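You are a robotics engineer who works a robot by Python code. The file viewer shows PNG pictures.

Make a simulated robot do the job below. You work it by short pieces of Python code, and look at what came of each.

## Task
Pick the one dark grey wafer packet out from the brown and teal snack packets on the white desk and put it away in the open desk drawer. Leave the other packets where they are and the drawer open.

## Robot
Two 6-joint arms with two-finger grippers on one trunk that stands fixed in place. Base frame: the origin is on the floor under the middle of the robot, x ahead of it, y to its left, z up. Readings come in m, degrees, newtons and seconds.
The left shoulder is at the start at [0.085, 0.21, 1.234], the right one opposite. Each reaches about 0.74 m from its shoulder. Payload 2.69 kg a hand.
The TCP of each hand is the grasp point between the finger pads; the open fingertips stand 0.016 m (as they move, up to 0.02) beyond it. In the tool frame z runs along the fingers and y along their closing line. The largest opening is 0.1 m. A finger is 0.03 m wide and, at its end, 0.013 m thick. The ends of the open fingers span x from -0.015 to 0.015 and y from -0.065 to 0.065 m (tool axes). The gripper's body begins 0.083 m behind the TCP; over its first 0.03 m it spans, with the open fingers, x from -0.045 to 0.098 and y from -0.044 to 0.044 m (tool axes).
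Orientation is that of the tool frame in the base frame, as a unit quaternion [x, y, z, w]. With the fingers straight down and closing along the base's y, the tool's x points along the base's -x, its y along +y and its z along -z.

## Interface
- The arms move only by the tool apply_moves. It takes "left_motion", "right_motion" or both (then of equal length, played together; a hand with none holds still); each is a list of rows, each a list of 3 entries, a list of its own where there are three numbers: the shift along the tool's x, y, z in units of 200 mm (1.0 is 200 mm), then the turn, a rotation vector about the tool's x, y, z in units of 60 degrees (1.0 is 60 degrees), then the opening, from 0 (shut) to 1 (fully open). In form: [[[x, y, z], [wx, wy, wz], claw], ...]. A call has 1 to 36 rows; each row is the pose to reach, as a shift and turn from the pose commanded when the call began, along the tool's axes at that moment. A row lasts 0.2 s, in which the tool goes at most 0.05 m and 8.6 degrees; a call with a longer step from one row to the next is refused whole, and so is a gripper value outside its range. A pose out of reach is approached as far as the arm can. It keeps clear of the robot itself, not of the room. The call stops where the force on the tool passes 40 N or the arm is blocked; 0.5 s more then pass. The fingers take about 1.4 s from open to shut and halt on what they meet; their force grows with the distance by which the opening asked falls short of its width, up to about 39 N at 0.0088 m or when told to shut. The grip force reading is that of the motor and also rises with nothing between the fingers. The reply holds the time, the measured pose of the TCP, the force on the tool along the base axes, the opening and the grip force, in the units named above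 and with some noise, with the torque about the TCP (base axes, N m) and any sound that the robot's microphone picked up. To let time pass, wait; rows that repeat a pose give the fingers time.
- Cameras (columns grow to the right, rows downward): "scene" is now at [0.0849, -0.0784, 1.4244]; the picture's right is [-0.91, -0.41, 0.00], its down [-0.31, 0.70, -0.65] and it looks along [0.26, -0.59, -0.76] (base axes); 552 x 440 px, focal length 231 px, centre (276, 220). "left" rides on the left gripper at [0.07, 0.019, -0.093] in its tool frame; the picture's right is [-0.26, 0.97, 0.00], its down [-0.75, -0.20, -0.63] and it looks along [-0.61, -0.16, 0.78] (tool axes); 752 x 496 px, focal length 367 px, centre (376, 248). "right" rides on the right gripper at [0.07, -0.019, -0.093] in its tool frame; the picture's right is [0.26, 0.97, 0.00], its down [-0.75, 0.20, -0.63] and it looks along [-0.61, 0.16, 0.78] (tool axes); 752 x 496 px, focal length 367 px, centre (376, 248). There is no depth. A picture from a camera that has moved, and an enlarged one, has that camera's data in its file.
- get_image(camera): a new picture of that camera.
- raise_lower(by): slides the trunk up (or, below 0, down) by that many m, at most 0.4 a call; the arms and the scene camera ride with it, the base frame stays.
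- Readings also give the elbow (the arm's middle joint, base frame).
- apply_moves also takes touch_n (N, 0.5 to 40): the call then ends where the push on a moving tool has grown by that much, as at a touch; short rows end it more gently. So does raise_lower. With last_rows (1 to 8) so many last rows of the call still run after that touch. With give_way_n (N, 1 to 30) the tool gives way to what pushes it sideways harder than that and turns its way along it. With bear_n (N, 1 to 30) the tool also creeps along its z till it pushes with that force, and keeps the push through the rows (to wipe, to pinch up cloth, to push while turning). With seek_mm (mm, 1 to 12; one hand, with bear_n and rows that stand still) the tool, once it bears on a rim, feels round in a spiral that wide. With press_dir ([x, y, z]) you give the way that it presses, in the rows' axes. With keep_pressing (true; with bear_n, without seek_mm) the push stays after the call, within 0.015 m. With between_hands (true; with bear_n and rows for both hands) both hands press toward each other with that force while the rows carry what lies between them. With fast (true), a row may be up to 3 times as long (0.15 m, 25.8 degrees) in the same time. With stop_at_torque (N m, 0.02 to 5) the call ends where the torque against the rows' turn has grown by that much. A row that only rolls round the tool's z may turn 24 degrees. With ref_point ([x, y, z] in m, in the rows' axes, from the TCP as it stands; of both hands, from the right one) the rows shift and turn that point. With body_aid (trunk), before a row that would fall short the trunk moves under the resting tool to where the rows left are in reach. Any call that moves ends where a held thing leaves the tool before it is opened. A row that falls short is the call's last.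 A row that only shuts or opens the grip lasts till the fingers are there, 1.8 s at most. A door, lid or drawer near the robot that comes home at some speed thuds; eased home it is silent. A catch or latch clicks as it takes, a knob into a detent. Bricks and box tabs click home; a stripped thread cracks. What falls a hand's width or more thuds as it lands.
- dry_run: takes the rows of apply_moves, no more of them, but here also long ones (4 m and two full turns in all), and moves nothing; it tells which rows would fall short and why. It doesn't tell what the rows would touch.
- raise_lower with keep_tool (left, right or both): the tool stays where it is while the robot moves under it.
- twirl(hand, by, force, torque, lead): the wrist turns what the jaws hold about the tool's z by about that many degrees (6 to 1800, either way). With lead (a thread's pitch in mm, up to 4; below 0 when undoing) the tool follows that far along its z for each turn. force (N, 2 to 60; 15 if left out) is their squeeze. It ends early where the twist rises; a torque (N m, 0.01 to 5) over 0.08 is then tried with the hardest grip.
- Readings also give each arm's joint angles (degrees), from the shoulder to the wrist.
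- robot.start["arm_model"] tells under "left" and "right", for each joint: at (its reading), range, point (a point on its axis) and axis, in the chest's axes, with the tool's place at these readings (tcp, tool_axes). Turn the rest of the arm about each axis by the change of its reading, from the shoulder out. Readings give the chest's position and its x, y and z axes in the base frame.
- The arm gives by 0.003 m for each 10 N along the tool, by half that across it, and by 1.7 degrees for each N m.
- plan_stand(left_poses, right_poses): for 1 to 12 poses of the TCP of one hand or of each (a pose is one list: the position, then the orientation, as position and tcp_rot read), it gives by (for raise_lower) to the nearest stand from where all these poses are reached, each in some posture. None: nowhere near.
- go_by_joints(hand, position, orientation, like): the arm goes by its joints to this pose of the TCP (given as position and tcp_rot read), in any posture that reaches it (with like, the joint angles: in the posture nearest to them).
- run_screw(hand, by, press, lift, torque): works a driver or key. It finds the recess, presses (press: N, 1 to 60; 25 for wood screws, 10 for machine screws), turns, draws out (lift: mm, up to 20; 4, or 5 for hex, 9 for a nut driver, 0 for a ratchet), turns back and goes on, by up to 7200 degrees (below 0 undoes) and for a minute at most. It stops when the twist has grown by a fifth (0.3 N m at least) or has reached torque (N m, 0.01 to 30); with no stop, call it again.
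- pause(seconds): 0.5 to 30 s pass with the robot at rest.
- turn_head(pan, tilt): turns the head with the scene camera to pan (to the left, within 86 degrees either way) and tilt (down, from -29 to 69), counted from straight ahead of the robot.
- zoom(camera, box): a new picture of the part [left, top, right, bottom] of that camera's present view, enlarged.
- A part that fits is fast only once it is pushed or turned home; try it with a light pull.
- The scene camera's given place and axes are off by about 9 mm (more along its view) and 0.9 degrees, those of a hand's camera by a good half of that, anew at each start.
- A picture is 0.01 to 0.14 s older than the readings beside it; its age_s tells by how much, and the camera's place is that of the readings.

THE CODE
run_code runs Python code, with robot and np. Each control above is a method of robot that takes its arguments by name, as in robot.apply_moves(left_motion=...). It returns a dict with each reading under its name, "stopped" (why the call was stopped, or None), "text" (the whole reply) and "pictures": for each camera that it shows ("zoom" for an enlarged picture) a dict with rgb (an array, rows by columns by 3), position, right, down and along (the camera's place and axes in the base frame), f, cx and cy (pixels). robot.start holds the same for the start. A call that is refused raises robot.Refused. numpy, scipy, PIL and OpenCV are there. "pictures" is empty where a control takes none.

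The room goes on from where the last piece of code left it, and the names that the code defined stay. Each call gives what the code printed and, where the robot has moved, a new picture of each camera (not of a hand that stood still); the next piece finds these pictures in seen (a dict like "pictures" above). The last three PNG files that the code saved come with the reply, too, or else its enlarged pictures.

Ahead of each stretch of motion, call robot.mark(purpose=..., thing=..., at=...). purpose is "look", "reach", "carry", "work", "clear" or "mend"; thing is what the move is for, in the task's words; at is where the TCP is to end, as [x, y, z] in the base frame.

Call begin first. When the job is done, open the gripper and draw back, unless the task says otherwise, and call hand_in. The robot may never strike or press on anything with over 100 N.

Request:
begin()

```text
The code runs in /workdir/runs/start0.
clock: 0.0
left_position: [0.5627, 0.21, 0.942]
left_tcp_rot: [-0.001, 1.0, 0.0, 0.0]
left_ft_force: [0.3, 0.3, 0.0]
left_torque: [0.02, 0.0, -0.02]
left_grip_width: 0.1
left_grip_force: 0.1
left_joint angles: [53.0, 6.7, 0.0, 63.6, 11.8, -114.1, 13.5]
left_elbow: [0.3281, 0.2036, 1.0774]
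right_position: [0.2377, -0.2978, 1.1941]
right_tcp_rot: [0.0, 1.0, 0.0, 0.002]
right_ft_force: [-0.6, -0.1, 0.2]
right_torque: [-0.03, 0.01, -0.02]
right_grip_width: 0.1002
right_grip_force: 0.0
right_joint angles: [31.0, 109.1, 0.0, 126.1, -55.8, 102.0, -135.9]
right_elbow: [0.0968, -0.4788, 1.3359]
trunk travel left (down, up): [-0.785, 0.155]
chest position: [0.0002, 0.0005, 1.2267]
chest axes: [[1.0, -0.0004, -0.0001], [0.0004, 1.0, 0.0001], [0.0001, -0.0001, 1.0]]
head pan, tilt: [-66.1, 49.7]
at 0 s; pictures: scene, right, left
```

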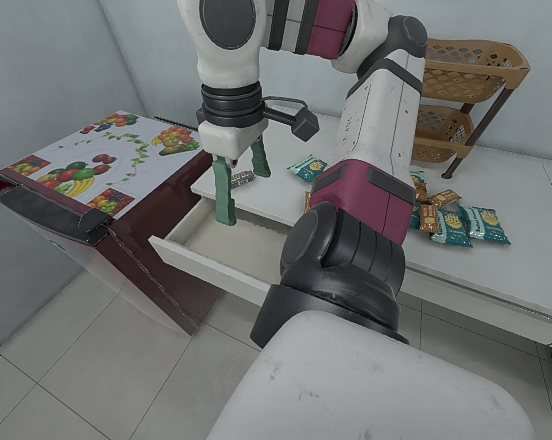

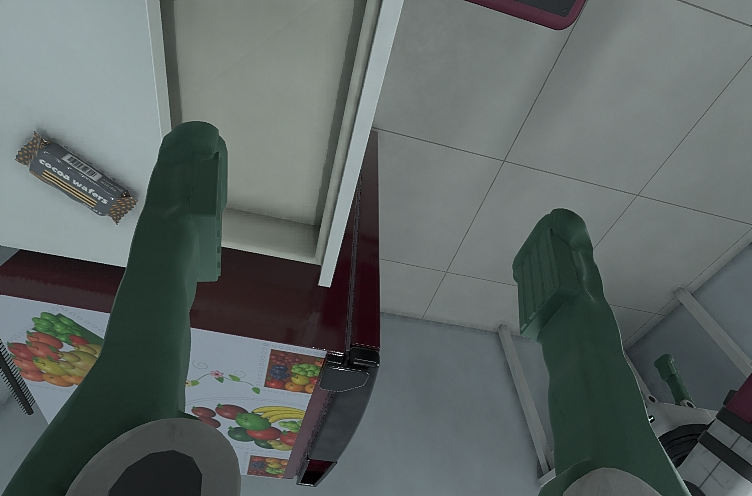

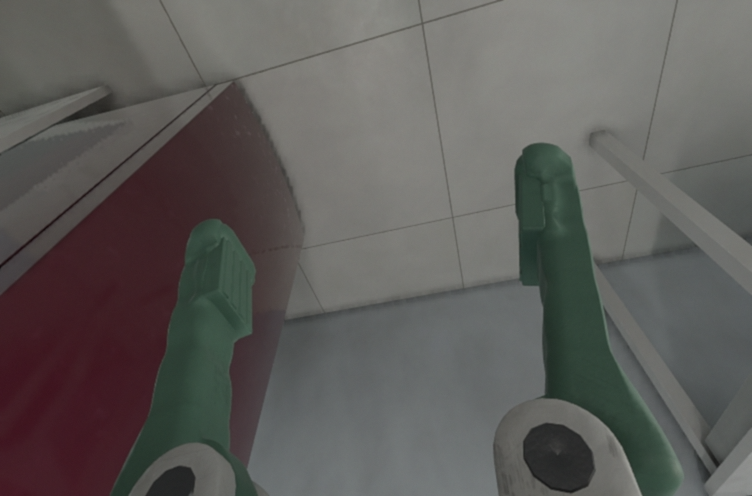

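```python
import json
from PIL import Image
print({k:v for k,v in robot.start.items() if k not in ('pictures','text')})
for c,p in robot.start['pictures'].items():
    print(c,{k:v for k,v in p.items() if k!='rgb'})
z1=robot.zoom(camera='scene',box=[140,120,340,300])
z2=robot.zoom(camera='right',box=[0,100,200,250])
z3=robot.zoom(camera='scene',box=[380,140,552,280])
for z in (z1,z2,z3):
    print({k:v for k,v in z['pictures']['zoom'].items() if k!='rgb'}, z['pictures']['zoom']['rgb'].shape)
```

```text
{'stopped': None, 'clock': 0.0, 'left_position': [0.5627, 0.21, 0.942], 'left_tcp_rot': [-0.001, 1.0, 0.0, 0.0], 'left_ft_force': [0.3, 0.3, 0.0], 'left_torque': [0.02, 0.0, -0.02], 'left_grip_width': 0.1, 'left_grip_force': 0.1, 'left_joint angles': [53.0, 6.7, 0.0, 63.6, 11.8, -114.1, 13.5], 'left_elbow': [0.3281, 0.2036, 1.0774], 'right_position': [0.2377, -0.2978, 1.1941], 'right_tcp_rot': [0.0, 1.0, 0.0, 0.002], 'right_ft_force': [-0.6, -0.1, 0.2], 'right_torque': [-0.03, 0.01, -0.02], 'right_grip_width': 0.1002, 'right_grip_force': 0.0, 'right_joint angles': [31.0, 109.1, 0.0, 126.1, -55.8, 102.0, -135.9], 'right_elbow': [0.0968, -0.4788, 1.3359], 'trunk travel left (down, up)': [-0.785, 0.155], 'chest position': [0.0002, 0.0005, 1.2267], 'chest axes': [[1.0, -0.0004, -0.0001], [0.0004, 1.0, 0.0001], [0.0001, -0.0001, 1.0]], 'head pan, tilt': [-66.1, 49.7], 'arm_model': {'left': {'at': [53.03, 6.68, 0.0, 63.56, 11.77, -114.06, 13.46], 'range': [[-66.0, 170.0], [-23.0, 147.0], [0.0, 0.0], [2.0, 144.0], [-164.0, 164.0], [-115.0, 115.0], [-172.0, 172.0]], 'point': [[0.0698, 0.1481, 0.0001], [0.085, 0.2101, 0.0073], [0.1528, 0.2102, -0.0461], [0.3275, 0.2038, -0.1497], [0.4064, 0.1908, -0.1436], [0.5617, 0.2123, -0.0783], [0.5617, 0.2123, -0.1333]], 'axis': [[0.0, -0.9554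, -0.2954], [0.6013, -0.236, 0.7633], [0.0, 0.0, 0.0], [-0.1457, -0.9718, -0.1856], [-0.8882, 0.2112, -0.408], [-0.2315, -0.9728, 0.0006], [-0.0001, 0.0007, 1.0]], 'slides': [False, False, False, False, False, False, False], 'tcp': [0.5618, 0.2122, -0.2833], 'tool_axes': [[-1.0, -0.0012, -0.0001], [-0.0012, 1.0, -0.0007], [0.0001, -0.0007, -1.0]]}, 'right': {'at': [31.03, 109.07, 0.0, 126.1, -55.82, 101.97, -135.88], 'range': [[-66.0, 170.0], [-23.0, 147.0], [0.0, 0.0], [2.0, 144.0], [-164.0, 164.0], [-115.0, 115.0], [-172.0, 172.0]], 'point': [[0.0698, -0.1479, 0.0001], [0.0796, -0.2113, 0.0027], [0.0781, -0.293, 0.0305], [0.0983, -0.4794, 0.109], [0.1647, -0.4467, 0.1398], [0.2375, -0.2969, 0.173], [0.2376, -0.2969, 0.118]], 'axis': [[0.0, -0.9553, 0.2956], [-0.8568, -0.1524, -0.4926], [0.0, 0.0, 0.0], [-0.5154, 0.2845, 0.8083], [0.7022, 0.6809, 0.2081], [-0.6959, 0.7182, -0.0014], [0.0015, -0.0005, -1.0]], 'slides': [False, False, False, False, False, False, False], 'tcp': [0.2378, -0.297, -0.032], 'tool_axes': [[-1.0, 0.0003, -0.0015], [0.0003, 1.0, -0.0005], [0.0015, -0.0005, -1.0]]}}}
scene {'position': array([ 0.0849, -0.0784,  1.4244]), 'right': array([-9.142e-01, -4.053e-01,  1.000e-04]), 'down': array([-0.3092,  0.6973, -0.6467]), 'along': array([ 0.262 , -0.5912, -0.7628]), 'f': 231.4, 'cx': 276.0, 'cy': 220.0, 'age_s': 0.03}
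right {'position': array([ 0.168 , -0.3157,  1.2873]), 'right': array([-2.570e-01,  9.665e-01,  1.000e-04]), 'down': array([0.7504, 0.1995, 0.6301]), 'along': array([ 0.609 ,  0.162 , -0.7765]), 'f': 367.3, 'cx': 376.0, 'cy': 248.0, 'age_s': 0.031}
left {'position': array([0.4918, 0.2326, 1.0371]), 'right': array([ 0.2572,  0.9664, -0.    ]), 'down': array([ 0.7506, -0.1998,  0.6299]), 'along': array([ 0.6087, -0.162 , -0.7767]), 'f': 367.3, 'cx': 376.0, 'cy': 248.0, 'age_s': 0.029}
{'position': array([ 0.0849, -0.0784,  1.4244]), 'right': array([-9.142e-01, -4.053e-01,  1.000e-04]), 'down': array([-0.3092,  0.6973, -0.6467]), 'along': array([ 0.262 , -0.5912, -0.7628]), 'f': 565.5, 'cx': 364.0, 'cy': 244.4, 'age_s': 0.03} (440, 552, 3)
{'position': array([ 0.168 , -0.3157,  1.2873]), 'right': array([-2.570e-01,  9.665e-01,  1.000e-04]), 'down': array([0.7504, 0.1995, 0.6301]), 'along': array([ 0.609 ,  0.162 , -0.7765]), 'f': 1214.7, 'cx': 1243.3, 'cy': 489.4, 'age_s': 0.031} (496, 752, 3)
{'position': array([ 0.0849, -0.0784,  1.4244]), 'right': array([-9.142e-01, -4.053e-01,  1.000e-04]), 'down': array([-0.3092,  0.6973, -0.6467]), 'along': array([ 0.262 , -0.5912, -0.7628]), 'f': 727.1, 'cx': -315.4, 'cy': 251.4, 'age_s': 0.03} (440, 552, 3)
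at 0 s; pictures: 002_zoom.png, 003_zoom.png, 004_zoom.png
```

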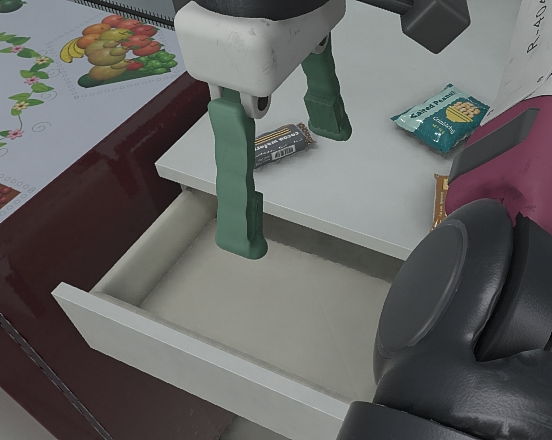

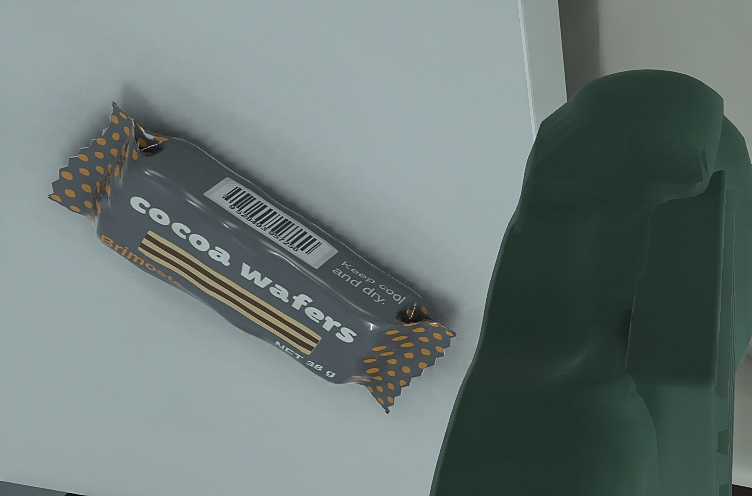

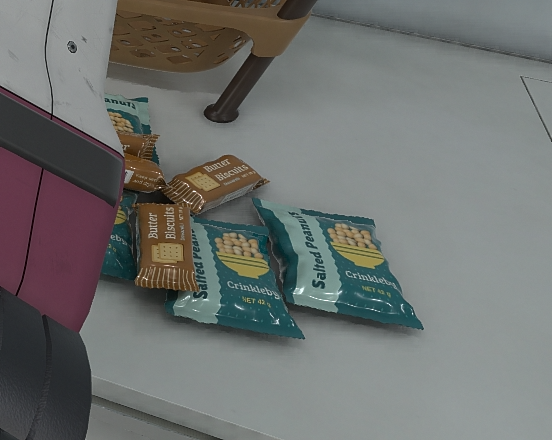

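```python
def ray(p,u,v):
    d=np.array(p['along'])+np.array(p['right'])*(u-p['cx'])/p['f']+np.array(p['down'])*(v-p['cy'])/p['f']
    return np.array(p['position']),d/np.linalg.norm(d)
def tri(*rs):
    A=np.zeros((3,3));b=np.zeros(3)
    for o,d in rs:
        M=np.eye(3)-np.outer(d,d);A+=M;b+=M@o
    x=np.linalg.solve(A,b)
    return x.round(4),[round(float(np.linalg.norm(np.cross(x-o,d))),4) for o,d in rs]
def onz(p,u,v,z):
    o,d=ray(p,u,v);return (o+d*(z-o[2])/d[2]).round(4)
S=z1['pictures']['zoom'];RZ=z2['pictures']['zoom'];R0=robot.start['pictures']['right'];S0=robot.start['pictures']['scene']
print('drawer outer corner',tri(ray(S,52,293),ray(R0,331,287)))
print('drawer inner corner',tri(ray(S,62,283),ray(R0,318,285)))
print('barcode',tri(ray(S,283,152),ray(RZ,271,222)))
print('end1',tri(ray(S,303,123),ray(RZ,50,197)))
print('end2',tri(ray(S,316,141),ray(RZ,113,101)))
a=robot.zoom(camera='scene',box=[215,155,275,203])
b=robot.zoom(camera='right',box=[140,150,400,320])
c=robot.zoom(camera='scene',box=[140,175,240,265])
```

```text
drawer outer corner (array([ 0.5686, -0.2794,  0.891 ]), [0.0011, 0.0011])
drawer inner corner (array([ 0.5765, -0.2987,  0.8831]), [0.0019, 0.0019])
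barcode (array([ 0.4316, -0.5828,  0.9132]), [0.0015, 0.0015])
end1 (array([ 0.4313, -0.641 ,  0.9233]), [0.003, 0.003])
end2 (array([ 0.4006, -0.6228,  0.912 ]), [0.0007, 0.0007])
at 0 s; pictures: 005_zoom.png, 006_zoom.png, 007_zoom.png
```

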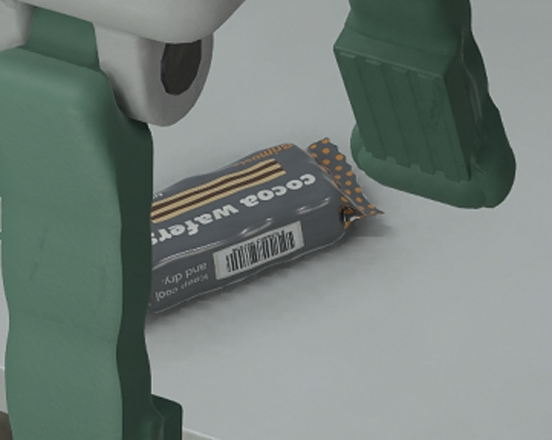

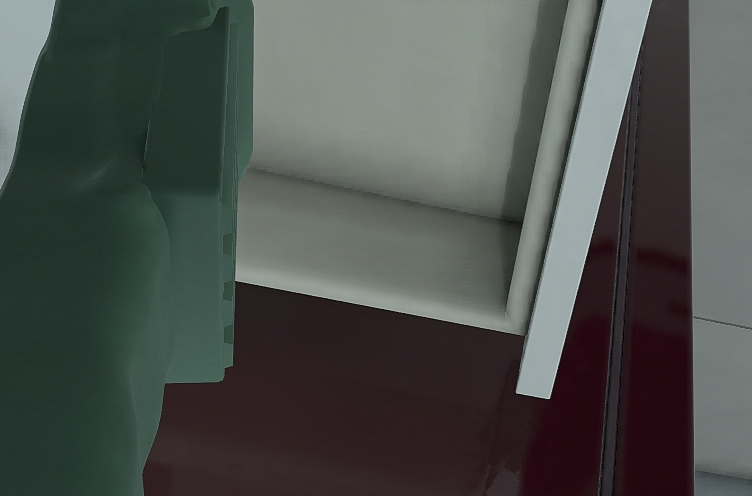

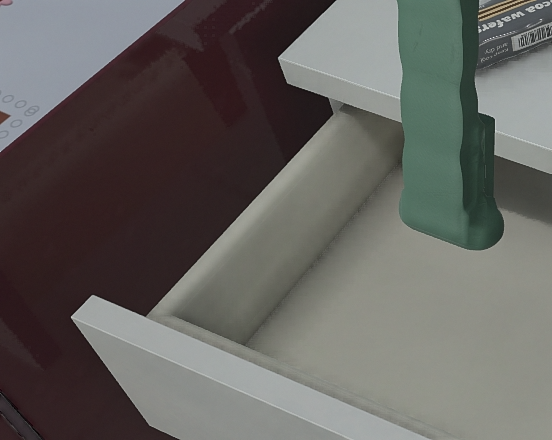

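```python
A=a['pictures']['zoom'];B=b['pictures']['zoom'];C=c['pictures']['zoom']
print('outer',tri(ray(C,71,318),ray(B,550,399)))
print('inner',tri(ray(C,93,295),ray(B,516,393)))
print('box inner top corner',tri(ray(C,165,313),ray(B,508,318)))
print('c of cocoa',tri(ray(A,309,180),ray(RZ,139,205)))
print('barcode corner1',tri(ray(A,301,221),ray(RZ,205,195)))
print('barcode corner2',tri(ray(A,304,247),ray(RZ,226,177)))
print('barcode corner3',tri(ray(A,213,254),ray(RZ,316,268)))
print('barcode corner4',tri(ray(A,218,281),ray(RZ,337,250)))
print('stripe',tri(ray(A,287,171),ray(RZ,149,231)),tri(ray(A,274,158),ray(RZ,138,250)))
print('fin',tri(ray(A,327,137),ray(RZ,50,197)),tri(ray(A,384,213),ray(RZ,113,101)))
for z in (0.905,0.915,0.925):
    print(z,[onz(RZ,*uv,z).tolist() for uv in [(113,101),(50,197),(456,333),(388,412)]])
print('desk edge', [onz(R0,*uv,0.9).tolist() for uv in [(146,0),(162,135),(0,246),(125,266)]], onz(C,279,57,0.9), onz(C,552,146,0.9))
print('drawer front', [onz(R0,*uv,0.885).tolist() for uv in [(383,0),(403,0),(318,285)]])
print('floor edge')
for z in (0.78,0.79,0.8,0.81,0.82):
    print(z,onz(B,250,168,z),onz(B,520,223,z),onz(C,246,343,z),onz(C,400,165,z))
```

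```text
outer (array([ 0.5727, -0.2802,  0.8873]), [0.0015, 0.0015])
inner (array([ 0.5731, -0.2983,  0.8871]), [0.0015, 0.0015])
box inner top corner (array([ 0.5355, -0.3106,  0.8735]), [0.0007, 0.0007])
c of cocoa (array([ 0.4233, -0.6097,  0.9294]), [0.0025, 0.0025])
barcode corner1 (array([ 0.4176, -0.5924,  0.9247]), [0.0023, 0.0023])
barcode corner2 (array([ 0.421 , -0.5975,  0.9071]), [0.0022, 0.0022])
barcode corner3 (array([ 0.4379, -0.564 ,  0.9241]), [0.002, 0.002])
barcode corner4 (array([ 0.4384, -0.5648,  0.9106]), [0.0022, 0.0022])
stripe (array([ 0.429 , -0.6051,  0.9347]), [0.0021, 0.0021]) (array([ 0.4378, -0.6109,  0.9339]), [0.0023, 0.0023])
fin (array([ 0.4346, -0.6443,  0.9206]), [0.002, 0.002]) (array([ 0.4011, -0.6246,  0.9091]), [0.0018, 0.0018])
0.905 [[0.4057, -0.6288, 0.905], [0.4484, -0.6598, 0.905], [0.4706, -0.5342, 0.905], [0.5154, -0.5644, 0.905]]
0.915 [[0.3995, -0.6207, 0.915], [0.4411, -0.6508, 0.915], [0.4627, -0.5284, 0.915], [0.5063, -0.5579, 0.915]]
0.925 [[0.3933, -0.6125, 0.925], [0.4337, -0.6418, 0.925], [0.4548, -0.5227, 0.925], [0.4972, -0.5514, 0.925]]
desk edge [[0.2528, -0.5019, 0.9], [0.3787, -0.5003, 0.9], [0.599, -0.7271, 0.9], [0.5946, -0.5695, 0.9]] [ 0.5892 -0.5029  0.9   ] [ 0.3753 -0.5042  0.9   ]
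drawer front [[0.2006, -0.3004, 0.885], [0.1959, -0.2828, 0.885], [0.5771, -0.2991, 0.885]]
floor edge
0.78 [ 0.546  -0.4677  0.78  ] [ 0.5447 -0.3142  0.78  ] [ 0.5431 -0.3522  0.78  ] [ 0.5401 -0.5356  0.78  ]
0.79 [ 0.5385 -0.4647  0.79  ] [ 0.5372 -0.3143  0.79  ] [ 0.536  -0.3479  0.79  ] [ 0.533  -0.5285  0.79  ]
0.8 [ 0.5311 -0.4617  0.8   ] [ 0.5298 -0.3143  0.8   ] [ 0.5289 -0.3437  0.8   ] [ 0.5259 -0.5214  0.8   ]
0.81 [ 0.5236 -0.4587  0.81  ] [ 0.5224 -0.3143  0.81  ] [ 0.5218 -0.3394  0.81  ] [ 0.5189 -0.5143  0.81  ]
0.82 [ 0.5162 -0.4557  0.82  ] [ 0.515  -0.3144  0.82  ] [ 0.5146 -0.3352  0.82  ] [ 0.5118 -0.5072  0.82  ]
at 0 s; pictures: none, as the robot has not moved
```

```python
from scipy.spatial.transform import Rotation as Rot
from scipy.optimize import least_squares
Rdown=Rot.from_quat([0,1,0,0])
def Ryaw(deg): return Rot.from_euler('z',deg,degrees=True)*Rdown
def rows_from(p0,r0,poses):
    rows=[]
    for p,r,g in poses:
        rows.append([(r0.inv().apply(np.array(p)-p0)/0.2).tolist(),(np.degrees((r0.inv()*r).as_rotvec())/60).tolist(),float(g)])
    return rows
p0=np.array(robot.start['right_position']);r0=Rot.from_quat(robot.start['right_tcp_rot'])
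M=robot.start['arm_model']['right'];chest=np.array(robot.start['chest position'])
def fk(q):
    R=Rot.identity();t=np.zeros(3);pts=[]
    for i in range(7):
        ax=np.array(M['axis'][i]);pt=np.array(M['point'][i])
        pts.append(R.apply(pt)+t+chest)
        if np.linalg.norm(ax)<.5: continue
        Ri=Rot.from_rotvec(ax/np.linalg.norm(ax)*np.radians(q[i]-M['at'][i]))
        t=t+R.apply(pt-Ri.apply(pt));R=R*Ri
    return R.apply(M['tcp'])+t+chest,R*Rot.from_matrix(np.array(M['tool_axes']).T),pts
def ik(p,r,q0):
    def f(q):
        pp,rr,_=fk(q);return np.r_[pp-p,0.3*(rr*r.inv()).as_rotvec(),1e-6*(q-q0)]
    s=least_squares(f,np.array(q0,float));return s.x,np.linalg.norm(s.fun[:6])
for yaw,yend in ((55.5,0),(-124.5,-180)):
    way=[(p0,0),(np.array([0.451,-0.589,1.03]),yaw),(np.array([0.451,-0.589,0.925]),yaw),(np.array([0.451,-0.589,0.99]),yaw),(np.array([0.38,-0.405,0.98]),yend),(np.array([0.38,-0.405,0.82]),yend)]
    q=np.array(M['at'])
    poses=[]
    for (pa,ya),(pb,yb) in zip(way[:-1],way[1:]):
        for s in np.linspace(0,1,7)[1:]:
            q,e=ik(pa+(pb-pa)*s,Ryaw(ya+(yb-ya)*s),q)
            poses.append((pa+(pb-pa)*s,Ryaw(ya+(yb-ya)*s),1))
        print(yaw,pb,q.round(0),round(e,4),fk(q)[2][3].round(3))
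    print(robot.dry_run(right_motion=rows_from(p0,r0,poses))['text'])
```

```text
55.5 [ 0.451 -0.589  1.03 ] [-101.  150.   -0.   16.   20.   78. -289.] 0.0187 [ 0.239 -0.425  1.248]
55.5 [ 0.451 -0.589  0.925] [-114.  156.   -0.   19.   32.   65. -292.] 0.0284 [ 0.239 -0.418  1.2  ]
55.5 [ 0.451 -0.589  0.99 ] [-106.  152.   -0.   17.   25.   74. -290.] 0.0204 [ 0.24  -0.423  1.23 ]
55.5 [ 0.38  -0.405  0.98 ] [-151.  158.   -0.  -66.   51.  103. -192.] 0.0 [ 0.144 -0.436  1.114]
55.5 [ 0.38  -0.405  0.82 ] [-158.  173.   -0.  -47.   40.   78. -201.] 0.0 [ 0.134 -0.389  1.054]
right hand would fall short: row 1, 2, 3, 4, 5, 6, 7, 8, 9, 10, 11, 12, 13, 14, 15, 16, 17, 18, 19, 20, 21, 22, 23, 24, 25, 26, 27, 28, 29, 30 (row 1: the arm can't take that pose from this posture; short by 0.052 m and 8.0 degrees; another posture of the arm reaches the last pose; with body_aid the robot looks for a place from which the rows are in reach)
-124.5 [ 0.451 -0.589  1.03 ] [  64.   66.    0.    7. -149.   93. -106.] 0.0 [ 0.268 -0.434  1.246]
-124.5 [ 0.451 -0.589  0.925] [  53.   60.    0.    3. -142.   79. -107.] 0.0091 [ 0.27  -0.428  1.194]
-124.5 [ 0.451 -0.589  0.99 ] [  61.   64.    0.    4. -147.   87. -107.] 0.0015 [ 0.271 -0.431  1.23 ]
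-124.5 [ 0.38  -0.405  0.98 ] [ 109.   64.    0.  -83. -183.   33.  -42.] 0.0 [ 0.264 -0.38   1.398]
-124.5 [ 0.38  -0.405  0.82 ] [  78.   40.    0.  -78. -110.   22.  -93.] 0.0 [ 0.353 -0.324  1.247]
right hand would fall short: row 1, 2, 3, 10, 11, 12, 13, 14, 15, 16, 17 (row 1: the arm can't take that pose from this posture; short by 0.052 m and 17.0 degrees; another posture of the arm reaches the last pose; with body_aid the robot looks for a place from which the rows are in reach)
at 0 s; pictures: scene
```

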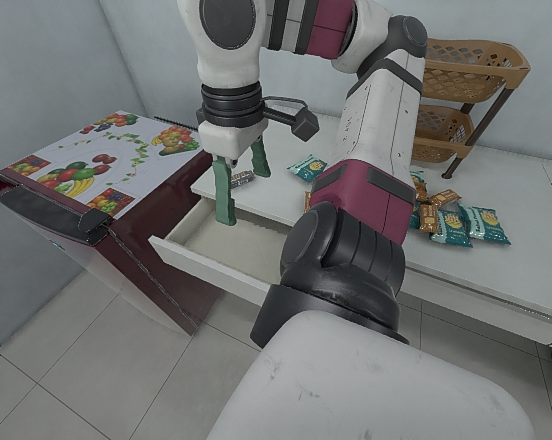

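```python
AX=[np.array(a)/max(np.linalg.norm(a),1e-9) for a in M['axis']];PT=[np.array(p) for p in M['point']]
TA=Rot.from_matrix(np.array(M['tool_axes']).T).as_matrix()
def rod(ax,th):
    K=np.array([[0,-ax[2],ax[1]],[ax[2],0,-ax[0]],[-ax[1],ax[0],0]]);return np.eye(3)+np.sin(th)*K+(1-np.cos(th))*K@K
def fk(q,dz=0):
    R=np.eye(3);t=np.zeros(3);pts=[];ch=chest+[0,0,dz]
    for i in range(7):
        pts.append(R@PT[i]+t+ch)
        if i==2: continue
        Ri=rod(AX[i],np.radians(q[i]-M['at'][i]))
        t=t+R@(PT[i]-Ri@PT[i]);R=R@Ri
    return R@np.array(M['tcp'])+t+ch,R@TA,pts
idx=[0,1,3,4,5,6];LO=np.array(M['range'])[idx,0];HI=np.array(M['range'])[idx,1]
def full(x): q=np.zeros(7);q[idx]=x;return q
def ik(p,r,q0,dz=0):
    Rm=r.as_matrix()
    def f(x):
        pp,rr,_=fk(full(x),dz);return np.r_[pp-p,0.2*(rr-Rm).ravel()]
    s=least_squares(f,np.clip(np.array(q0,float)[idx],LO+.01,HI-.01),bounds=(LO,HI),max_nfev=80);return full(s.x),np.linalg.norm(s.fun)
rng=np.random.default_rng(0)
def allik(p,r,dz=0,n=25):
    out=[]
    for k in range(n):
        q,e=ik(np.array(p),r,full(rng.uniform(LO,HI)),dz)
        if e<5e-4 and not any(np.abs(q-o).max()<4 for o in out): out.append(q)
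    return out
np.set_printoptions(suppress=True,linewidth=160)
print('start',[q.round(0) for q in allik(p0,r0)])
L=np.array([np.cos(np.radians(55.5)),np.sin(np.radians(55.5)),0]);W=np.array([-L[1],L[0],0])
for dz in (0,-0.1):
  for yaw in (55.5,-124.5):
    for tl in (0,8):
        r=Rot.from_rotvec(-L*np.radians(tl))*Ryaw(yaw)
        print('grasp',dz,yaw,tl,r.apply([0,0,1]).round(2))
        for q in allik([0.451,-0.589,0.925],r,dz): print('    ',q.round(0),fk(q,dz)[2][3].round(3))
for dz in (0,-0.1):
  for yaw in (0,55.5,-124.5,180):
        print('place',dz,yaw)
        for q in allik([0.38,-0.405,0.82],Ryaw(yaw),dz): print('    ',q.round(0),fk(q,dz)[2][3].round(3))
```

```text
start [array([  33.,  105.,    0.,  126.,  -57.,  105., -133.])]
grasp 0 55.5 0 [ 0.  0. -1.]
grasp 0 55.5 8 [ 0.11 -0.08 -0.99]
     [ 32.  54.   0.  56.  44. -91. -74.] [ 0.227 -0.428  1.108]
     [  37.   62.    0.   29. -131.   81.   84.] [ 0.225 -0.448  1.149]
grasp 0 -124.5 0 [ 0.  0. -1.]
grasp 0 -124.5 8 [ 0.11 -0.08 -0.99]
     [  37.   62.    0.   29. -131.   81.  -96.] [ 0.225 -0.448  1.149]
     [ 32.  54.   0.  56.  44. -91. 106.] [ 0.227 -0.428  1.108]
grasp -0.1 55.5 0 [ 0.  0. -1.]
     [  53.   57.    0.   39.   39. -107.  -82.] [ 0.277 -0.419  1.082]
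     [  63.   66.    0.    6. -149.   92.   74.] [ 0.268 -0.434  1.144]
grasp -0.1 55.5 8 [ 0.11 -0.08 -0.99]
     [  42.   70.    0.   38. -130.   95.   88.] [ 0.22  -0.461  1.091]
     [  37.   62.    0.   64.   50. -105.  -69.] [ 0.227 -0.447  1.051]
grasp -0.1 -124.5 0 [ 0.  0. -1.]
     [  53.   57.    0.   39.   39. -107.   98.] [ 0.278 -0.419  1.083]
     [  64.   66.    0.    6. -149.   92. -106.] [ 0.269 -0.433  1.145]
grasp -0.1 -124.5 8 [ 0.11 -0.08 -0.99]
     [  37.   62.    0.   64.   50. -105.  111.] [ 0.227 -0.447  1.051]
     [  42.   70.    0.   38. -130.   95.  -92.] [ 0.22  -0.461  1.091]
place 0 0
     [   8.   32.    0.   98.   33. -104.    7.] [ 0.14  -0.361  0.989]
place 0 55.5
     [  10.   47.    0.   79. -134.   91.  119.] [ 0.142 -0.419  1.038]
     [   8.   32.    0.   98.   33. -104.  -49.] [ 0.14  -0.361  0.989]
place 0 -124.5
     [   8.   32.    0.   98.   33. -104.  131.] [ 0.14  -0.361  0.989]
     [  10.   47.    0.   79. -134.   91.  -61.] [ 0.142 -0.419  1.038]
place 0 180
     [  10.   47.    0.   79. -134.   91.   -5.] [ 0.142 -0.419  1.038]
place -0.1 0
place -0.1 55.5
     [  13.   59.    0.   90. -121.  102.  128.] [ 0.15  -0.454  0.989]
place -0.1 -124.5
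     [  13.   59.    0.   90. -121.  102.  -52.] [ 0.15  -0.454  0.989]
place -0.1 180
     [  13.   59.    0.   90. -121.  102.    4.] [ 0.15  -0.454  0.989]
at 0 s; pictures: none, as the robot has not moved
```

```python
rg=Rot.from_rotvec(-L*np.radians(6))*Ryaw(-124.5)
pg=np.array([0.451,-0.589,0.927])
ppre=pg-rg.apply([0,0,0.09])
qg,e=ik(pg,rg,[37,62,0,29,-131,81,-96]);print(qg.round(1),e)
qp,e=ik(ppre,rg,qg);print(ppre,qp.round(1),e)
q0=np.array(M['at'])
def jac(q):
    p,R,_=fk(q);J=[]
    for i in idx:
        d=np.zeros(7);d[i]=0.01;p2,R2,_=fk(q+d)
        J.append(np.r_[(p2-p),0.3*Rot.from_matrix(R2@R.T).as_rotvec()]/np.radians(0.01))
    return np.array(J).T
poses=[]
for s in np.linspace(0,1,21):
    q=q0+(qp-q0)*s;p,R,pts=fk(q)
    print(round(s,2),p.round(3),R[:,2].round(2),round(np.degrees(np.arctan2(-R[1,0],-R[0,0]))),pts[3].round(2),round(np.linalg.det(jac(q))*1e4,2))
    poses.append((p,Rot.from_matrix(R),1))
print(robot.dry_run(right_motion=rows_from(p0,r0,poses[1:]+[(pg,rg,1)]))['text'])
```

```text
[  40.6   61.5    0.    23.3 -133.1   81.8  -98.8] 1.3293533652242983e-13
[ 0.44324698 -0.5836715   1.01650697] [  39.9   69.4    0.    38.9 -128.6   96.6  -91.7] 9.123466415344476e-12
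0.0 [ 0.238 -0.296  1.195] [ 0. -0. -1.] 0 [ 0.1  -0.48  1.34] -0.47
0.05 [ 0.264 -0.304  1.199] [ 0.07  0.02 -1.  ] -6 [ 0.1  -0.48  1.33] -0.33
0.1 [ 0.289 -0.314  1.204] [ 0.13  0.04 -0.99] -12 [ 0.11 -0.48  1.32] -0.16
0.15 [ 0.312 -0.326  1.208] [ 0.19  0.06 -0.98] -18 [ 0.11 -0.49  1.31] 0.06
0.2 [ 0.334 -0.339  1.212] [ 0.24  0.06 -0.97] -24 [ 0.12 -0.49  1.3 ] 0.31
0.25 [ 0.355 -0.354  1.214] [ 0.29  0.07 -0.95] -31 [ 0.13 -0.49  1.3 ] 0.6
0.3 [ 0.375 -0.37   1.215] [ 0.33  0.07 -0.94] -38 [ 0.13 -0.49  1.29] 0.92
0.35 [ 0.392 -0.388  1.215] [ 0.36  0.06 -0.93] -45 [ 0.14 -0.49  1.28] 1.26
0.4 [ 0.408 -0.407  1.212] [ 0.39  0.05 -0.92] -52 [ 0.14 -0.49  1.27] 1.63
0.45 [ 0.422 -0.426  1.207] [ 0.4   0.03 -0.91] -59 [ 0.15 -0.49  1.27] 2.01
0.5 [ 0.434 -0.445  1.2  ] [ 0.41  0.02 -0.91] -65 [ 0.15 -0.49  1.26] 2.39
0.55 [ 0.444 -0.465  1.191] [ 0.41  0.   -0.91] -72 [ 0.16 -0.49  1.25] 2.77
0.6 [ 0.453 -0.484  1.179] [ 0.41 -0.01 -0.91] -78 [ 0.17 -0.49  1.24] 3.13
0.65 [ 0.459 -0.502  1.165] [ 0.39 -0.03 -0.92] -84 [ 0.17 -0.48  1.23] 3.47
0.7 [ 0.463 -0.519  1.149] [ 0.37 -0.04 -0.93] -91 [ 0.18 -0.48  1.23] 3.76
0.75 [ 0.465 -0.535  1.13 ] [ 0.34 -0.05 -0.94] -97 [ 0.19 -0.48  1.22] 4.0
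0.8 [ 0.465 -0.549  1.11 ] [ 0.3  -0.06 -0.95] -103 [ 0.19 -0.48  1.21] 4.18
0.85 [ 0.462 -0.561  1.088] [ 0.26 -0.07 -0.96] -108 [ 0.2  -0.47  1.21] 4.29
0.9 [ 0.458 -0.571  1.065] [ 0.21 -0.07 -0.98] -114 [ 0.2  -0.47  1.2 ] 4.32
0.95 [ 0.452 -0.579  1.041] [ 0.15 -0.07 -0.99] -119 [ 0.21 -0.47  1.19] 4.26
1.0 [ 0.443 -0.584  1.017] [ 0.09 -0.06 -0.99] -124 [ 0.22 -0.46  1.19] 4.1
right hand would fall short: row 18, 19, 20, 21 (row 18: joint 1 at its end (1 is at the shoulder); short by 0.015 m and 4.0 degrees; another posture of the arm reaches the last pose; with body_aid the robot looks for a place from which the rows are in reach)
at 0 s; pictures: scene
```

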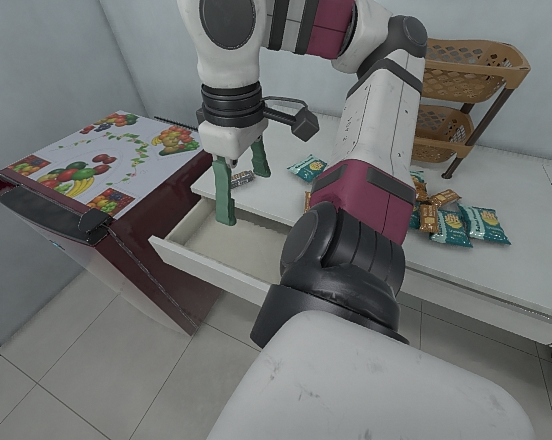

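```python
robot.mark(purpose='reach',thing='dark grey wafer packet',at=pg.round(3).tolist())
res=robot.go_by_joints(hand='right',position=ppre.tolist(),orientation=rg.as_quat().tolist(),like=qp.tolist())
print(res['text'])
```

```text
clock: 2.8
left_position: [0.5627, 0.2102, 0.9418]
left_tcp_rot: [-0.002, 1.0, 0.0, 0.0]
left_ft_force: [0.7, -0.8, 0.1]
left_torque: [-0.02, -0.03, 0.04]
left_grip_width: 0.1
left_grip_force: 0.1
left_joint angles: [53.0, 6.7, 0.0, 63.5, 11.7, -114.0, 13.4]
left_elbow: [0.3281, 0.2036, 1.0774]
right_position: [0.4432, -0.584, 1.0158]
right_tcp_rot: [0.884, 0.465, 0.023, 0.046]
right_ft_force: [-0.3, -0.1, 0.1]
right_torque: [0.02, -0.01, 0.0]
right_grip_width: 0.1002
right_grip_force: 0.0
right_joint angles: [39.5, 69.4, 0.0, 39.5, -128.5, 96.6, -91.3]
right_elbow: [0.215, -0.4636, 1.1862]
trunk travel left (down, up): [-0.785, 0.155]
chest position: [0.0003, 0.0005, 1.2271]
chest axes: [[1.0, 0.0, -0.0002], [0.0, 1.0, 0.0], [0.0002, 0.0, 1.0]]
head pan, tilt: [-66.1, 49.7]
at 3 s; pictures: scene, right
```

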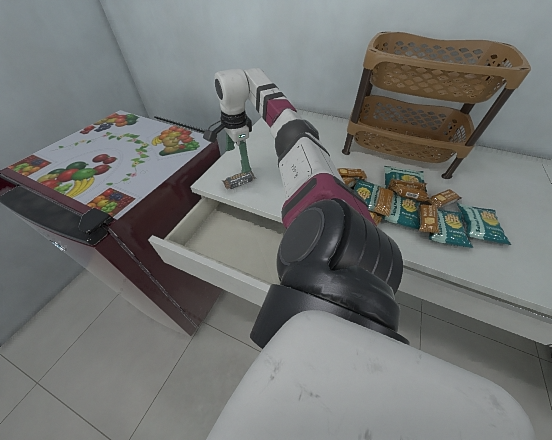

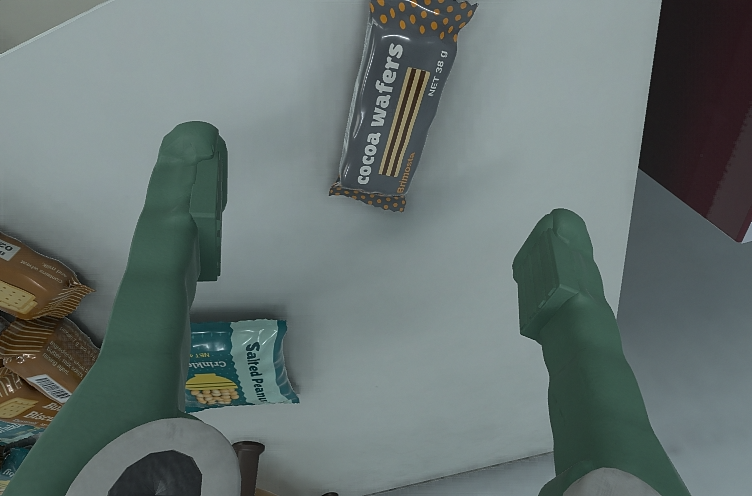

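```python
R1=seen['right'];S1=seen['scene']
D=robot.zoom(camera='right',box=[240,0,570,218])['pictures']['zoom']
E=robot.zoom(camera='scene',box=[200,145,280,209])['pictures']['zoom']
F=robot.zoom(camera='scene',box=[325,125,525,285])['pictures']['zoom']
print('fin',tri(ray(R1,329,195),ray(RZ,113,101)),tri(ray(R1,404,212),ray(RZ,50,197)),tri(ray(R1,478,4),ray(RZ,388,412)))
print('stripe',tri(ray(R1,378,174),ray(RZ,149,231)),tri(ray(R1,396,178),ray(RZ,138,250)),tri(ray(R1,408,67),ray(RZ,322,338)),tri(ray(R1,430,71),ray(RZ,309,355)))
print('c',tri(ray(R1,363,180),ray(RZ,139,205)))
for z in (0.89,0.9,0.91):
    print(z,'edge',onz(R1,0,56,z),onz(R1,112,0,z),onz(R1,662,0,z),onz(R1,619,310,z),'|',[onz(R0,*uv,z).tolist() for uv in [(162,135),(0,246),(125,266)]])
```

```text
fin (array([ 0.4076, -0.6289,  0.9017]), [0.0021, 0.0021]) (array([ 0.4491, -0.6592,  0.9035]), [0.0014, 0.0014]) (array([ 0.5127, -0.5583,  0.9099]), [0.0034, 0.0034])
stripe (array([ 0.4433, -0.6172,  0.9188]), [0.002, 0.002]) (array([ 0.4523, -0.6235,  0.9185]), [0.0016, 0.0016]) (array([ 0.4747, -0.5694,  0.919 ]), [0.0029, 0.0029]) (array([ 0.4842, -0.5754,  0.9185]), [0.0032, 0.0032])
c (array([ 0.4339, -0.6178,  0.9185]), [0.0021, 0.0021])
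0.89 edge [ 0.2916 -0.4984  0.89  ] [ 0.3573 -0.4983  0.89  ] [ 0.6135 -0.5926  0.89  ] [ 0.6156 -0.8704  0.89  ] | [[0.3841, -0.505, 0.89], [0.6101, -0.7377, 0.89], [0.6056, -0.5761, 0.89]]
0.9 edge [ 0.2994 -0.499   0.9   ] [ 0.3621 -0.4989  0.9   ] [ 0.6063 -0.5888  0.9   ] [ 0.6084 -0.8536  0.9   ] | [[0.3787, -0.5003, 0.9], [0.599, -0.7271, 0.9], [0.5946, -0.5695, 0.9]]
0.91 edge [ 0.3073 -0.4995  0.91  ] [ 0.3669 -0.4994  0.91  ] [ 0.5992 -0.5849  0.91  ] [ 0.6011 -0.8368  0.91  ] | [[0.3732, -0.4955, 0.91], [0.5878, -0.7164, 0.91], [0.5836, -0.563, 0.91]]
at 3 s; pictures: 015_zoom.png, 016_zoom.png, 017_zoom.png
```

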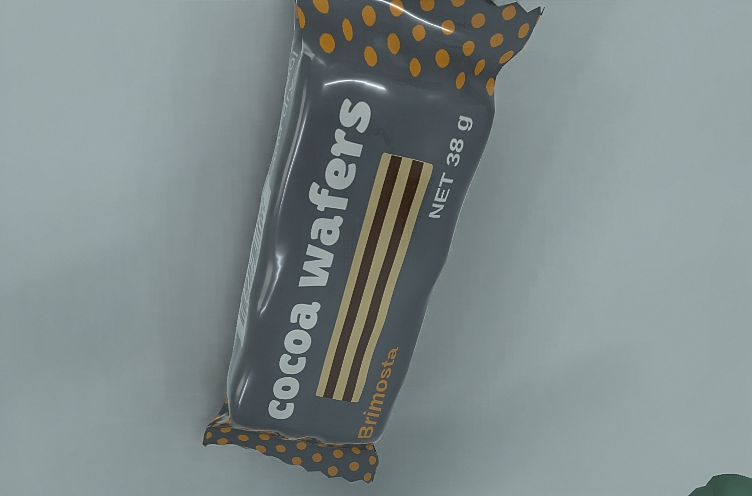

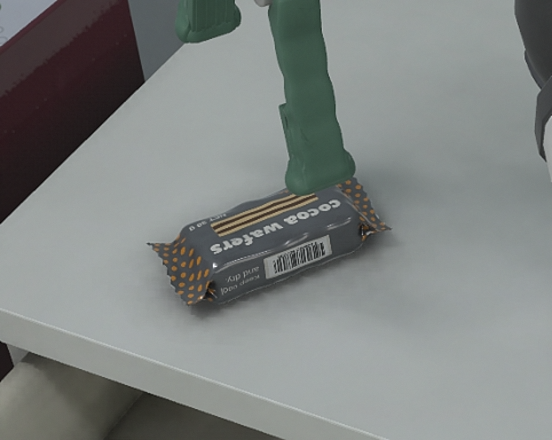

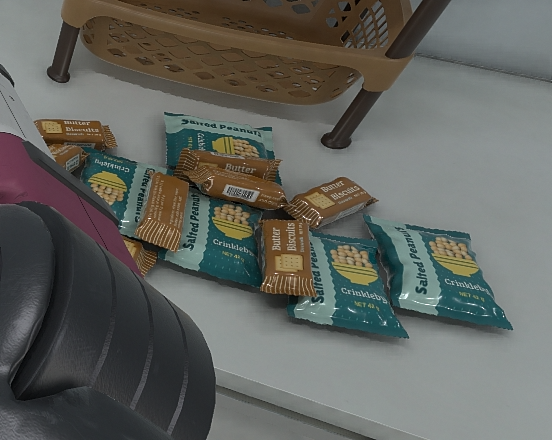

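```python
G=robot.zoom(camera='right',box=[70,110,350,295])['pictures']['zoom']
H=robot.zoom(camera='right',box=[440,195,680,353])['pictures']['zoom']
I=robot.zoom(camera='scene',box=[195,110,275,174])['pictures']['zoom']
```

```text
at 3 s; pictures: 018_zoom.png, 019_zoom.png, 020_zoom.png
```

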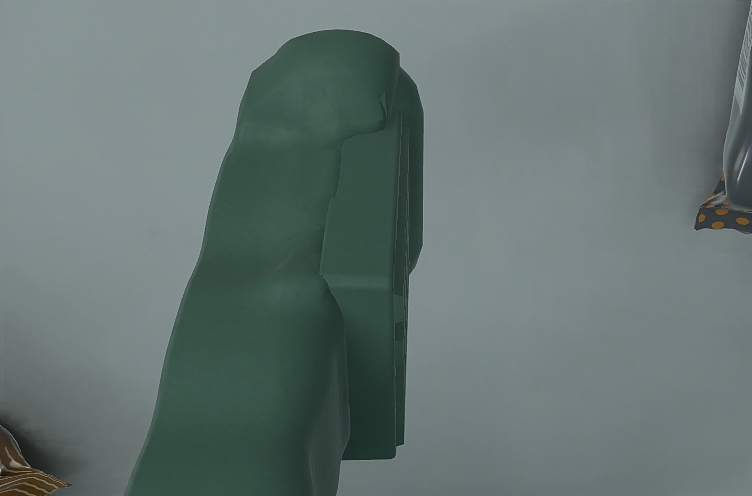

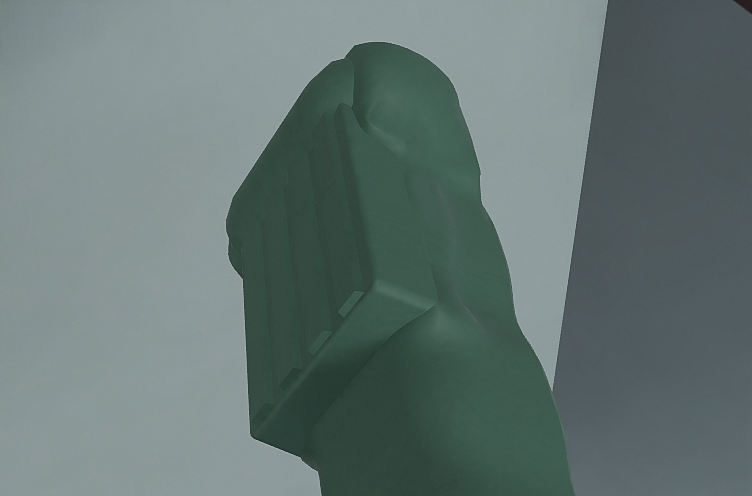

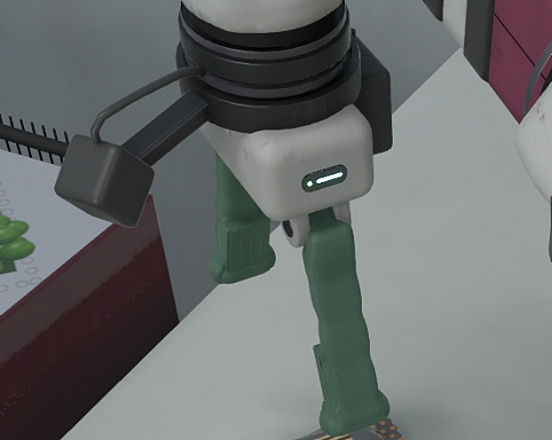

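```python
p1=np.array(res['right_position']);r1=Rot.from_quat(res['right_tcp_rot'])
T=[(p0,r0),(p1,r1)]
def cray(x,kind,k,pic,u,v):
    o,d=ray(pic,u,v)
    if kind=='s': return o+x[6:9],Rot.from_rotvec(x[9:12]).apply(d)
    r=T[k][1]
    return o+r.apply(x[0:3]),Rot.from_rotvec(r.apply(x[3:6])).apply(d)
pts={
'st1':[('h',0,RZ,149,231),('h',1,D,316,396),('s',0,A,287,171)],
'st2':[('h',0,RZ,138,250),('h',1,D,358,403),('s',0,A,274,158)],
'st3':[('h',0,RZ,322,338),('h',1,D,384,152),('s',1,E,220,238)],
'st4':[('h',0,RZ,309,355),('h',1,D,433,164),('s',1,E,210,224)],
'c':[('h',0,RZ,139,205),('h',1,D,281,410),('s',0,A,309,180)],
'f1':[('h',0,RZ,113,101),('h',1,D,203,445),('s',0,A,384,213)],
'f2':[('h',0,RZ,50,197),('h',1,D,372,483),('s',0,A,327,137)],
'f3':[('h',0,RZ,388,412),('h',1,D,544,8),('s',1,E,147,243)],
'f4':[('h',0,RZ,456,333),('s',1,E,188,305)],
'b2':[('h',0,RZ,226,177),('s',0,A,304,247)],
'b4':[('h',0,RZ,337,250),('s',0,A,218,281)],
'do':[('h',0,B,550,399),('s',0,C,71,318)],
'di':[('h',0,B,516,393),('s',0,C,93,295)],
'dbox':[('h',0,B,508,318),('s',0,C,165,313)],
}
fing=[('h',1,G,392,283,1,-1,0),('h',1,G,396,459,-1,-1,0),('h',1,G,399,113,1,-1,1),('h',1,H,373,286,1,1,0),('h',1,H,251,436,-1,1,0),('h',1,H,341,104,1,1,1),
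('s',0,A,333,42,-1,-1,0),('s',0,A,437,78,1,-1,0),('s',0,A,468,182,1,-1,1),('s',0,A,365,152,-1,-1,1),
('s',1,I,226,228,1,1,0),('s',1,I,266,220,-1,1,0),('s',1,I,228,268,1,1,1),('s',1,I,268,259,-1,1,1)]
names=list(pts)
X0=np.r_[np.zeros(12),0.012,-0.02,0.012,0.008,np.concatenate([tri(*[ray(*o[2:]) for o in pts[n]])[0] for n in names])]
def resid(x):
    out=[x[0:3]/0.003,x[3:6]/np.radians(0.3),x[6:9]/0.006,x[9:12]/np.radians(0.55)]
    for i,n in enumerate(names):
        P=x[16+3*i:19+3*i]
        for ob in pts[n]:
            o,d=cray(x,*ob);v=P-o;out.append(np.cross(v/np.linalg.norm(v),d)/0.002)
    for f in fing:
        P=T[f[1]][0]+T[f[1]][1].apply([f[5]*x[12+2*f[7]],f[6]*0.0505,x[13+2*f[7]]])
        o,d=cray(x,*f[:5]);v=P-o;out.append(np.cross(v/np.linalg.norm(v),d)/(0.005 if f[0]=='h' else 0.003))
    return np.concatenate(out)
sol=least_squares(resid,X0,x_scale=0.01);X=sol.x
print(sol.cost,X[:3].round(4),np.degrees(X[3:6]).round(2),X[6:9].round(4),np.degrees(X[9:12]).round(2),X[12:16].round(4))
PP={n:X[16+3*i:19+3*i] for i,n in enumerate(names)}
for n in names: print(n,PP[n].round(4))
def conz(kind,k,pic,u,v,z):
    o,d=cray(X,kind,k,pic,u,v);return (o+d*(z-o[2])/d[2]).round(4)
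print('centre',np.mean([PP[n] for n in ('f1','f2','f3','f4')],0))
for z in (0.885,0.89,0.895,0.9,0.905):
    print(z,conz('h',1,R1,662,0,z),conz('h',1,R1,619,310,z),conz('h',0,R0,0,246,z),conz('h',0,R0,125,266,z),conz('s',0,C,279,57,z),'|',conz('h',1,R1,112,0,z),conz('h',0,R0,162,135,z))
zc=PP['st1'][2]-0.008
for uv in [(228,400),(255,240),(295,60),(385,430),(440,270),(495,110)]:
    P=conz('h',1,D,*uv,zc);print(uv,P,((P-pg)@L).round(4),((P-pg)@W).round(4))
for z in (0.77,0.78,0.79,0.8,0.81):
    print(z,conz('h',0,B,250,168,z),conz('h',0,B,520,223,z),conz('s',0,C,246,343,z))
```

```text
99.12932719721206 [ 0.0015 -0.0061  0.0025] [-0.85 -0.81 -0.47] [-0.0052  0.0012  0.0081] [ 0.56 -0.59  0.48] [ 0.0113 -0.0132  0.0149  0.0089]
st1 [ 0.4423 -0.6101  0.9255]
st2 [ 0.4512 -0.6161  0.9251]
st3 [ 0.4725 -0.5633  0.9258]
st4 [ 0.4811 -0.5688  0.9265]
c [ 0.4331 -0.6108  0.9249]
f1 [ 0.4077 -0.6222  0.9087]
f2 [ 0.4471 -0.6497  0.9128]
f3 [ 0.509  -0.5521  0.9181]
f4 [ 0.469 -0.527  0.913]
b2 [ 0.4306 -0.5978  0.903 ]
b4 [ 0.4498 -0.5667  0.9044]
do [ 0.5903 -0.2759  0.8798]
di [ 0.5909 -0.2946  0.8794]
dbox [ 0.5516 -0.3072  0.8652]
centre [ 0.45821142 -0.58776775  0.91315389]
0.885 [ 0.6139 -0.5932  0.885 ] [ 0.6226 -0.8868  0.885 ] [ 0.6209 -0.737   0.885 ] [ 0.6176 -0.5759  0.885 ] [ 0.6167 -0.5116  0.885 ] | [ 0.3534 -0.4989  0.885 ] [ 0.3915 -0.5048  0.885 ]
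0.89 [ 0.6103 -0.5912  0.89  ] [ 0.6187 -0.878   0.89  ] [ 0.6152 -0.7318  0.89  ] [ 0.612  -0.5727  0.89  ] [ 0.6118 -0.5076  0.89  ] | [ 0.3558 -0.4991  0.89  ] [ 0.3887 -0.5025  0.89  ]
0.895 [ 0.6066 -0.5892  0.895 ] [ 0.6149 -0.8692  0.895 ] [ 0.6095 -0.7266  0.895 ] [ 0.6064 -0.5695  0.895 ] [ 0.6069 -0.5037  0.895 ] | [ 0.3581 -0.4992  0.895 ] [ 0.3859 -0.5002  0.895 ]
0.9 [ 0.603  -0.5871  0.9   ] [ 0.611  -0.8603  0.9   ] [ 0.6038 -0.7214  0.9   ] [ 0.6007 -0.5663  0.9   ] [ 0.602  -0.4997  0.9   ] | [ 0.3605 -0.4994  0.9   ] [ 0.3831 -0.4979  0.9   ]
0.905 [ 0.5993 -0.5851  0.905 ] [ 0.6072 -0.8515  0.905 ] [ 0.5982 -0.7163  0.905 ] [ 0.5951 -0.5631  0.905 ] [ 0.5971 -0.4957  0.905 ] | [ 0.3629 -0.4995  0.905 ] [ 0.3803 -0.4956  0.905 ]
(228, 400) [ 0.4209 -0.6073  0.9175] -0.0321 0.0144
(255, 240) [ 0.4417 -0.5729  0.9175] 0.008 0.0168
(295, 60) [ 0.4615 -0.5437  0.9175] 0.0433 0.017
(385, 430) [ 0.4553 -0.6314  0.9175] -0.0325 -0.0276
(440, 270) [ 0.4787 -0.5948  0.9175] 0.0109 -0.0261
(495, 110) [ 0.497  -0.5663  0.9175] 0.0448 -0.0251
0.77 [ 0.5612 -0.4662  0.77  ] [ 0.5603 -0.3094  0.77  ] [ 0.5615 -0.3492  0.77  ]
0.78 [ 0.5536 -0.4634  0.78  ] [ 0.5527 -0.3097  0.78  ] [ 0.5542 -0.3451  0.78  ]
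0.79 [ 0.5459 -0.4606  0.79  ] [ 0.545  -0.3099  0.79  ] [ 0.547 -0.341  0.79 ]
0.8 [ 0.5382 -0.4578  0.8   ] [ 0.5374 -0.3101  0.8   ] [ 0.5397 -0.3368  0.8   ]
0.81 [ 0.5306 -0.455   0.81  ] [ 0.5297 -0.3104  0.81  ] [ 0.5324 -0.3327  0.81  ]
at 3 s; pictures: none, as the robot has not moved
```

```python
rr=resid(X);print(rr[:12].round(1));print(np.linalg.norm(rr[12:].reshape(-1,3),axis=1).round(1))
s2=least_squares(resid,X,x_scale=0.01,loss='cauchy',f_scale=1.5);X2=s2.x
rr=resid(X2);print(rr[:12].round(1));print(np.linalg.norm(rr[12:].reshape(-1,3),axis=1).round(1),X2[12:16].round(4))
for i,n in enumerate(names): print(n,X2[16+3*i:19+3*i].round(4))
for tl in (6,7,8):
    rg2=Rot.from_rotvec(-L*np.radians(tl))*Ryaw(-122.8)
    q,e=ik(np.array([0.4585,-0.5885,0.922]),rg2,qg);print(tl,q.round(1),round(e,4))
    print(robot.dry_run(right_motion=rows_from(p1,r1,[(p1+(np.array([0.4585,-0.5885,0.922])-p1)*s,rg2,0.7) for s in (.25,.5,.75,1)]))['text'])
```

```text
[ 0.5 -2.   0.8 -2.8 -2.7 -1.6 -0.9  0.2  1.3  1.  -1.1  0.9]
[0.1 0.2 0.5 0.2 0.  0.3 1.1 0.5 0.7 1.1 0.5 0.7 0.4 0.1 0.4 0.5 0.3 0.4 1.2 0.6 0.3 1.  0.5 0.7 0.1 0.2 0.2 0.3 0.2 0.3 0.1 0.2 0.1 0.1 0.4 0.5 4.4 4.9 6.9
 2.3 2.7 2.5 1.2 2.5 1.5 5.1 0.8 1.2 1.4 3.2]
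[-0.5 -0.6  0.5 -0.5 -1.5 -1.1 -1.  -0.6  1.   0.6 -0.9  1.7]
[ 0.1  0.1  0.4  0.1  0.   0.2  0.4  0.2  0.6  0.3  0.2  0.5  0.3  0.1  0.4  0.2  0.1  0.3  0.4  0.2  0.3  0.3  0.2  0.5  0.1  0.2  0.1  0.2  0.1  0.2  0.2
  0.2  0.1  0.2  0.3  0.5 11.7 12.   0.4  1.3  3.   2.1  0.7  0.6  0.3  6.7  0.6  0.9  1.1  3.4] [ 0.0104 -0.0157  0.015   0.0054]
st1 [ 0.4428 -0.6115  0.9278]
st2 [ 0.4516 -0.6174  0.9274]
st3 [ 0.4729 -0.5655  0.9273]
st4 [ 0.4815 -0.5709  0.9281]
c [ 0.4337 -0.6123  0.927 ]
f1 [ 0.4084 -0.6235  0.9108]
f2 [ 0.4474 -0.6504  0.9153]
f3 [ 0.5094 -0.5545  0.9191]
f4 [ 0.4671 -0.5267  0.9172]
b2 [ 0.4311 -0.5996  0.905 ]
b4 [ 0.4492 -0.5673  0.9075]
do [ 0.5874 -0.278   0.8809]
di [ 0.588  -0.2965  0.8807]
dbox [ 0.5484 -0.3092  0.8674]
6 [  45.1   60.2    0.    15.9 -136.    78.7 -103.4] 0.0
every row is in reach
7 [  42.2   60.5    0.    20.5 -134.2   79.3 -101.4] 0.0
every row is in reach
8 [  39.9   60.8    0.    24.2 -132.8   79.4  -99.7] 0.0
every row is in reach
at 3 s; pictures: scene
```

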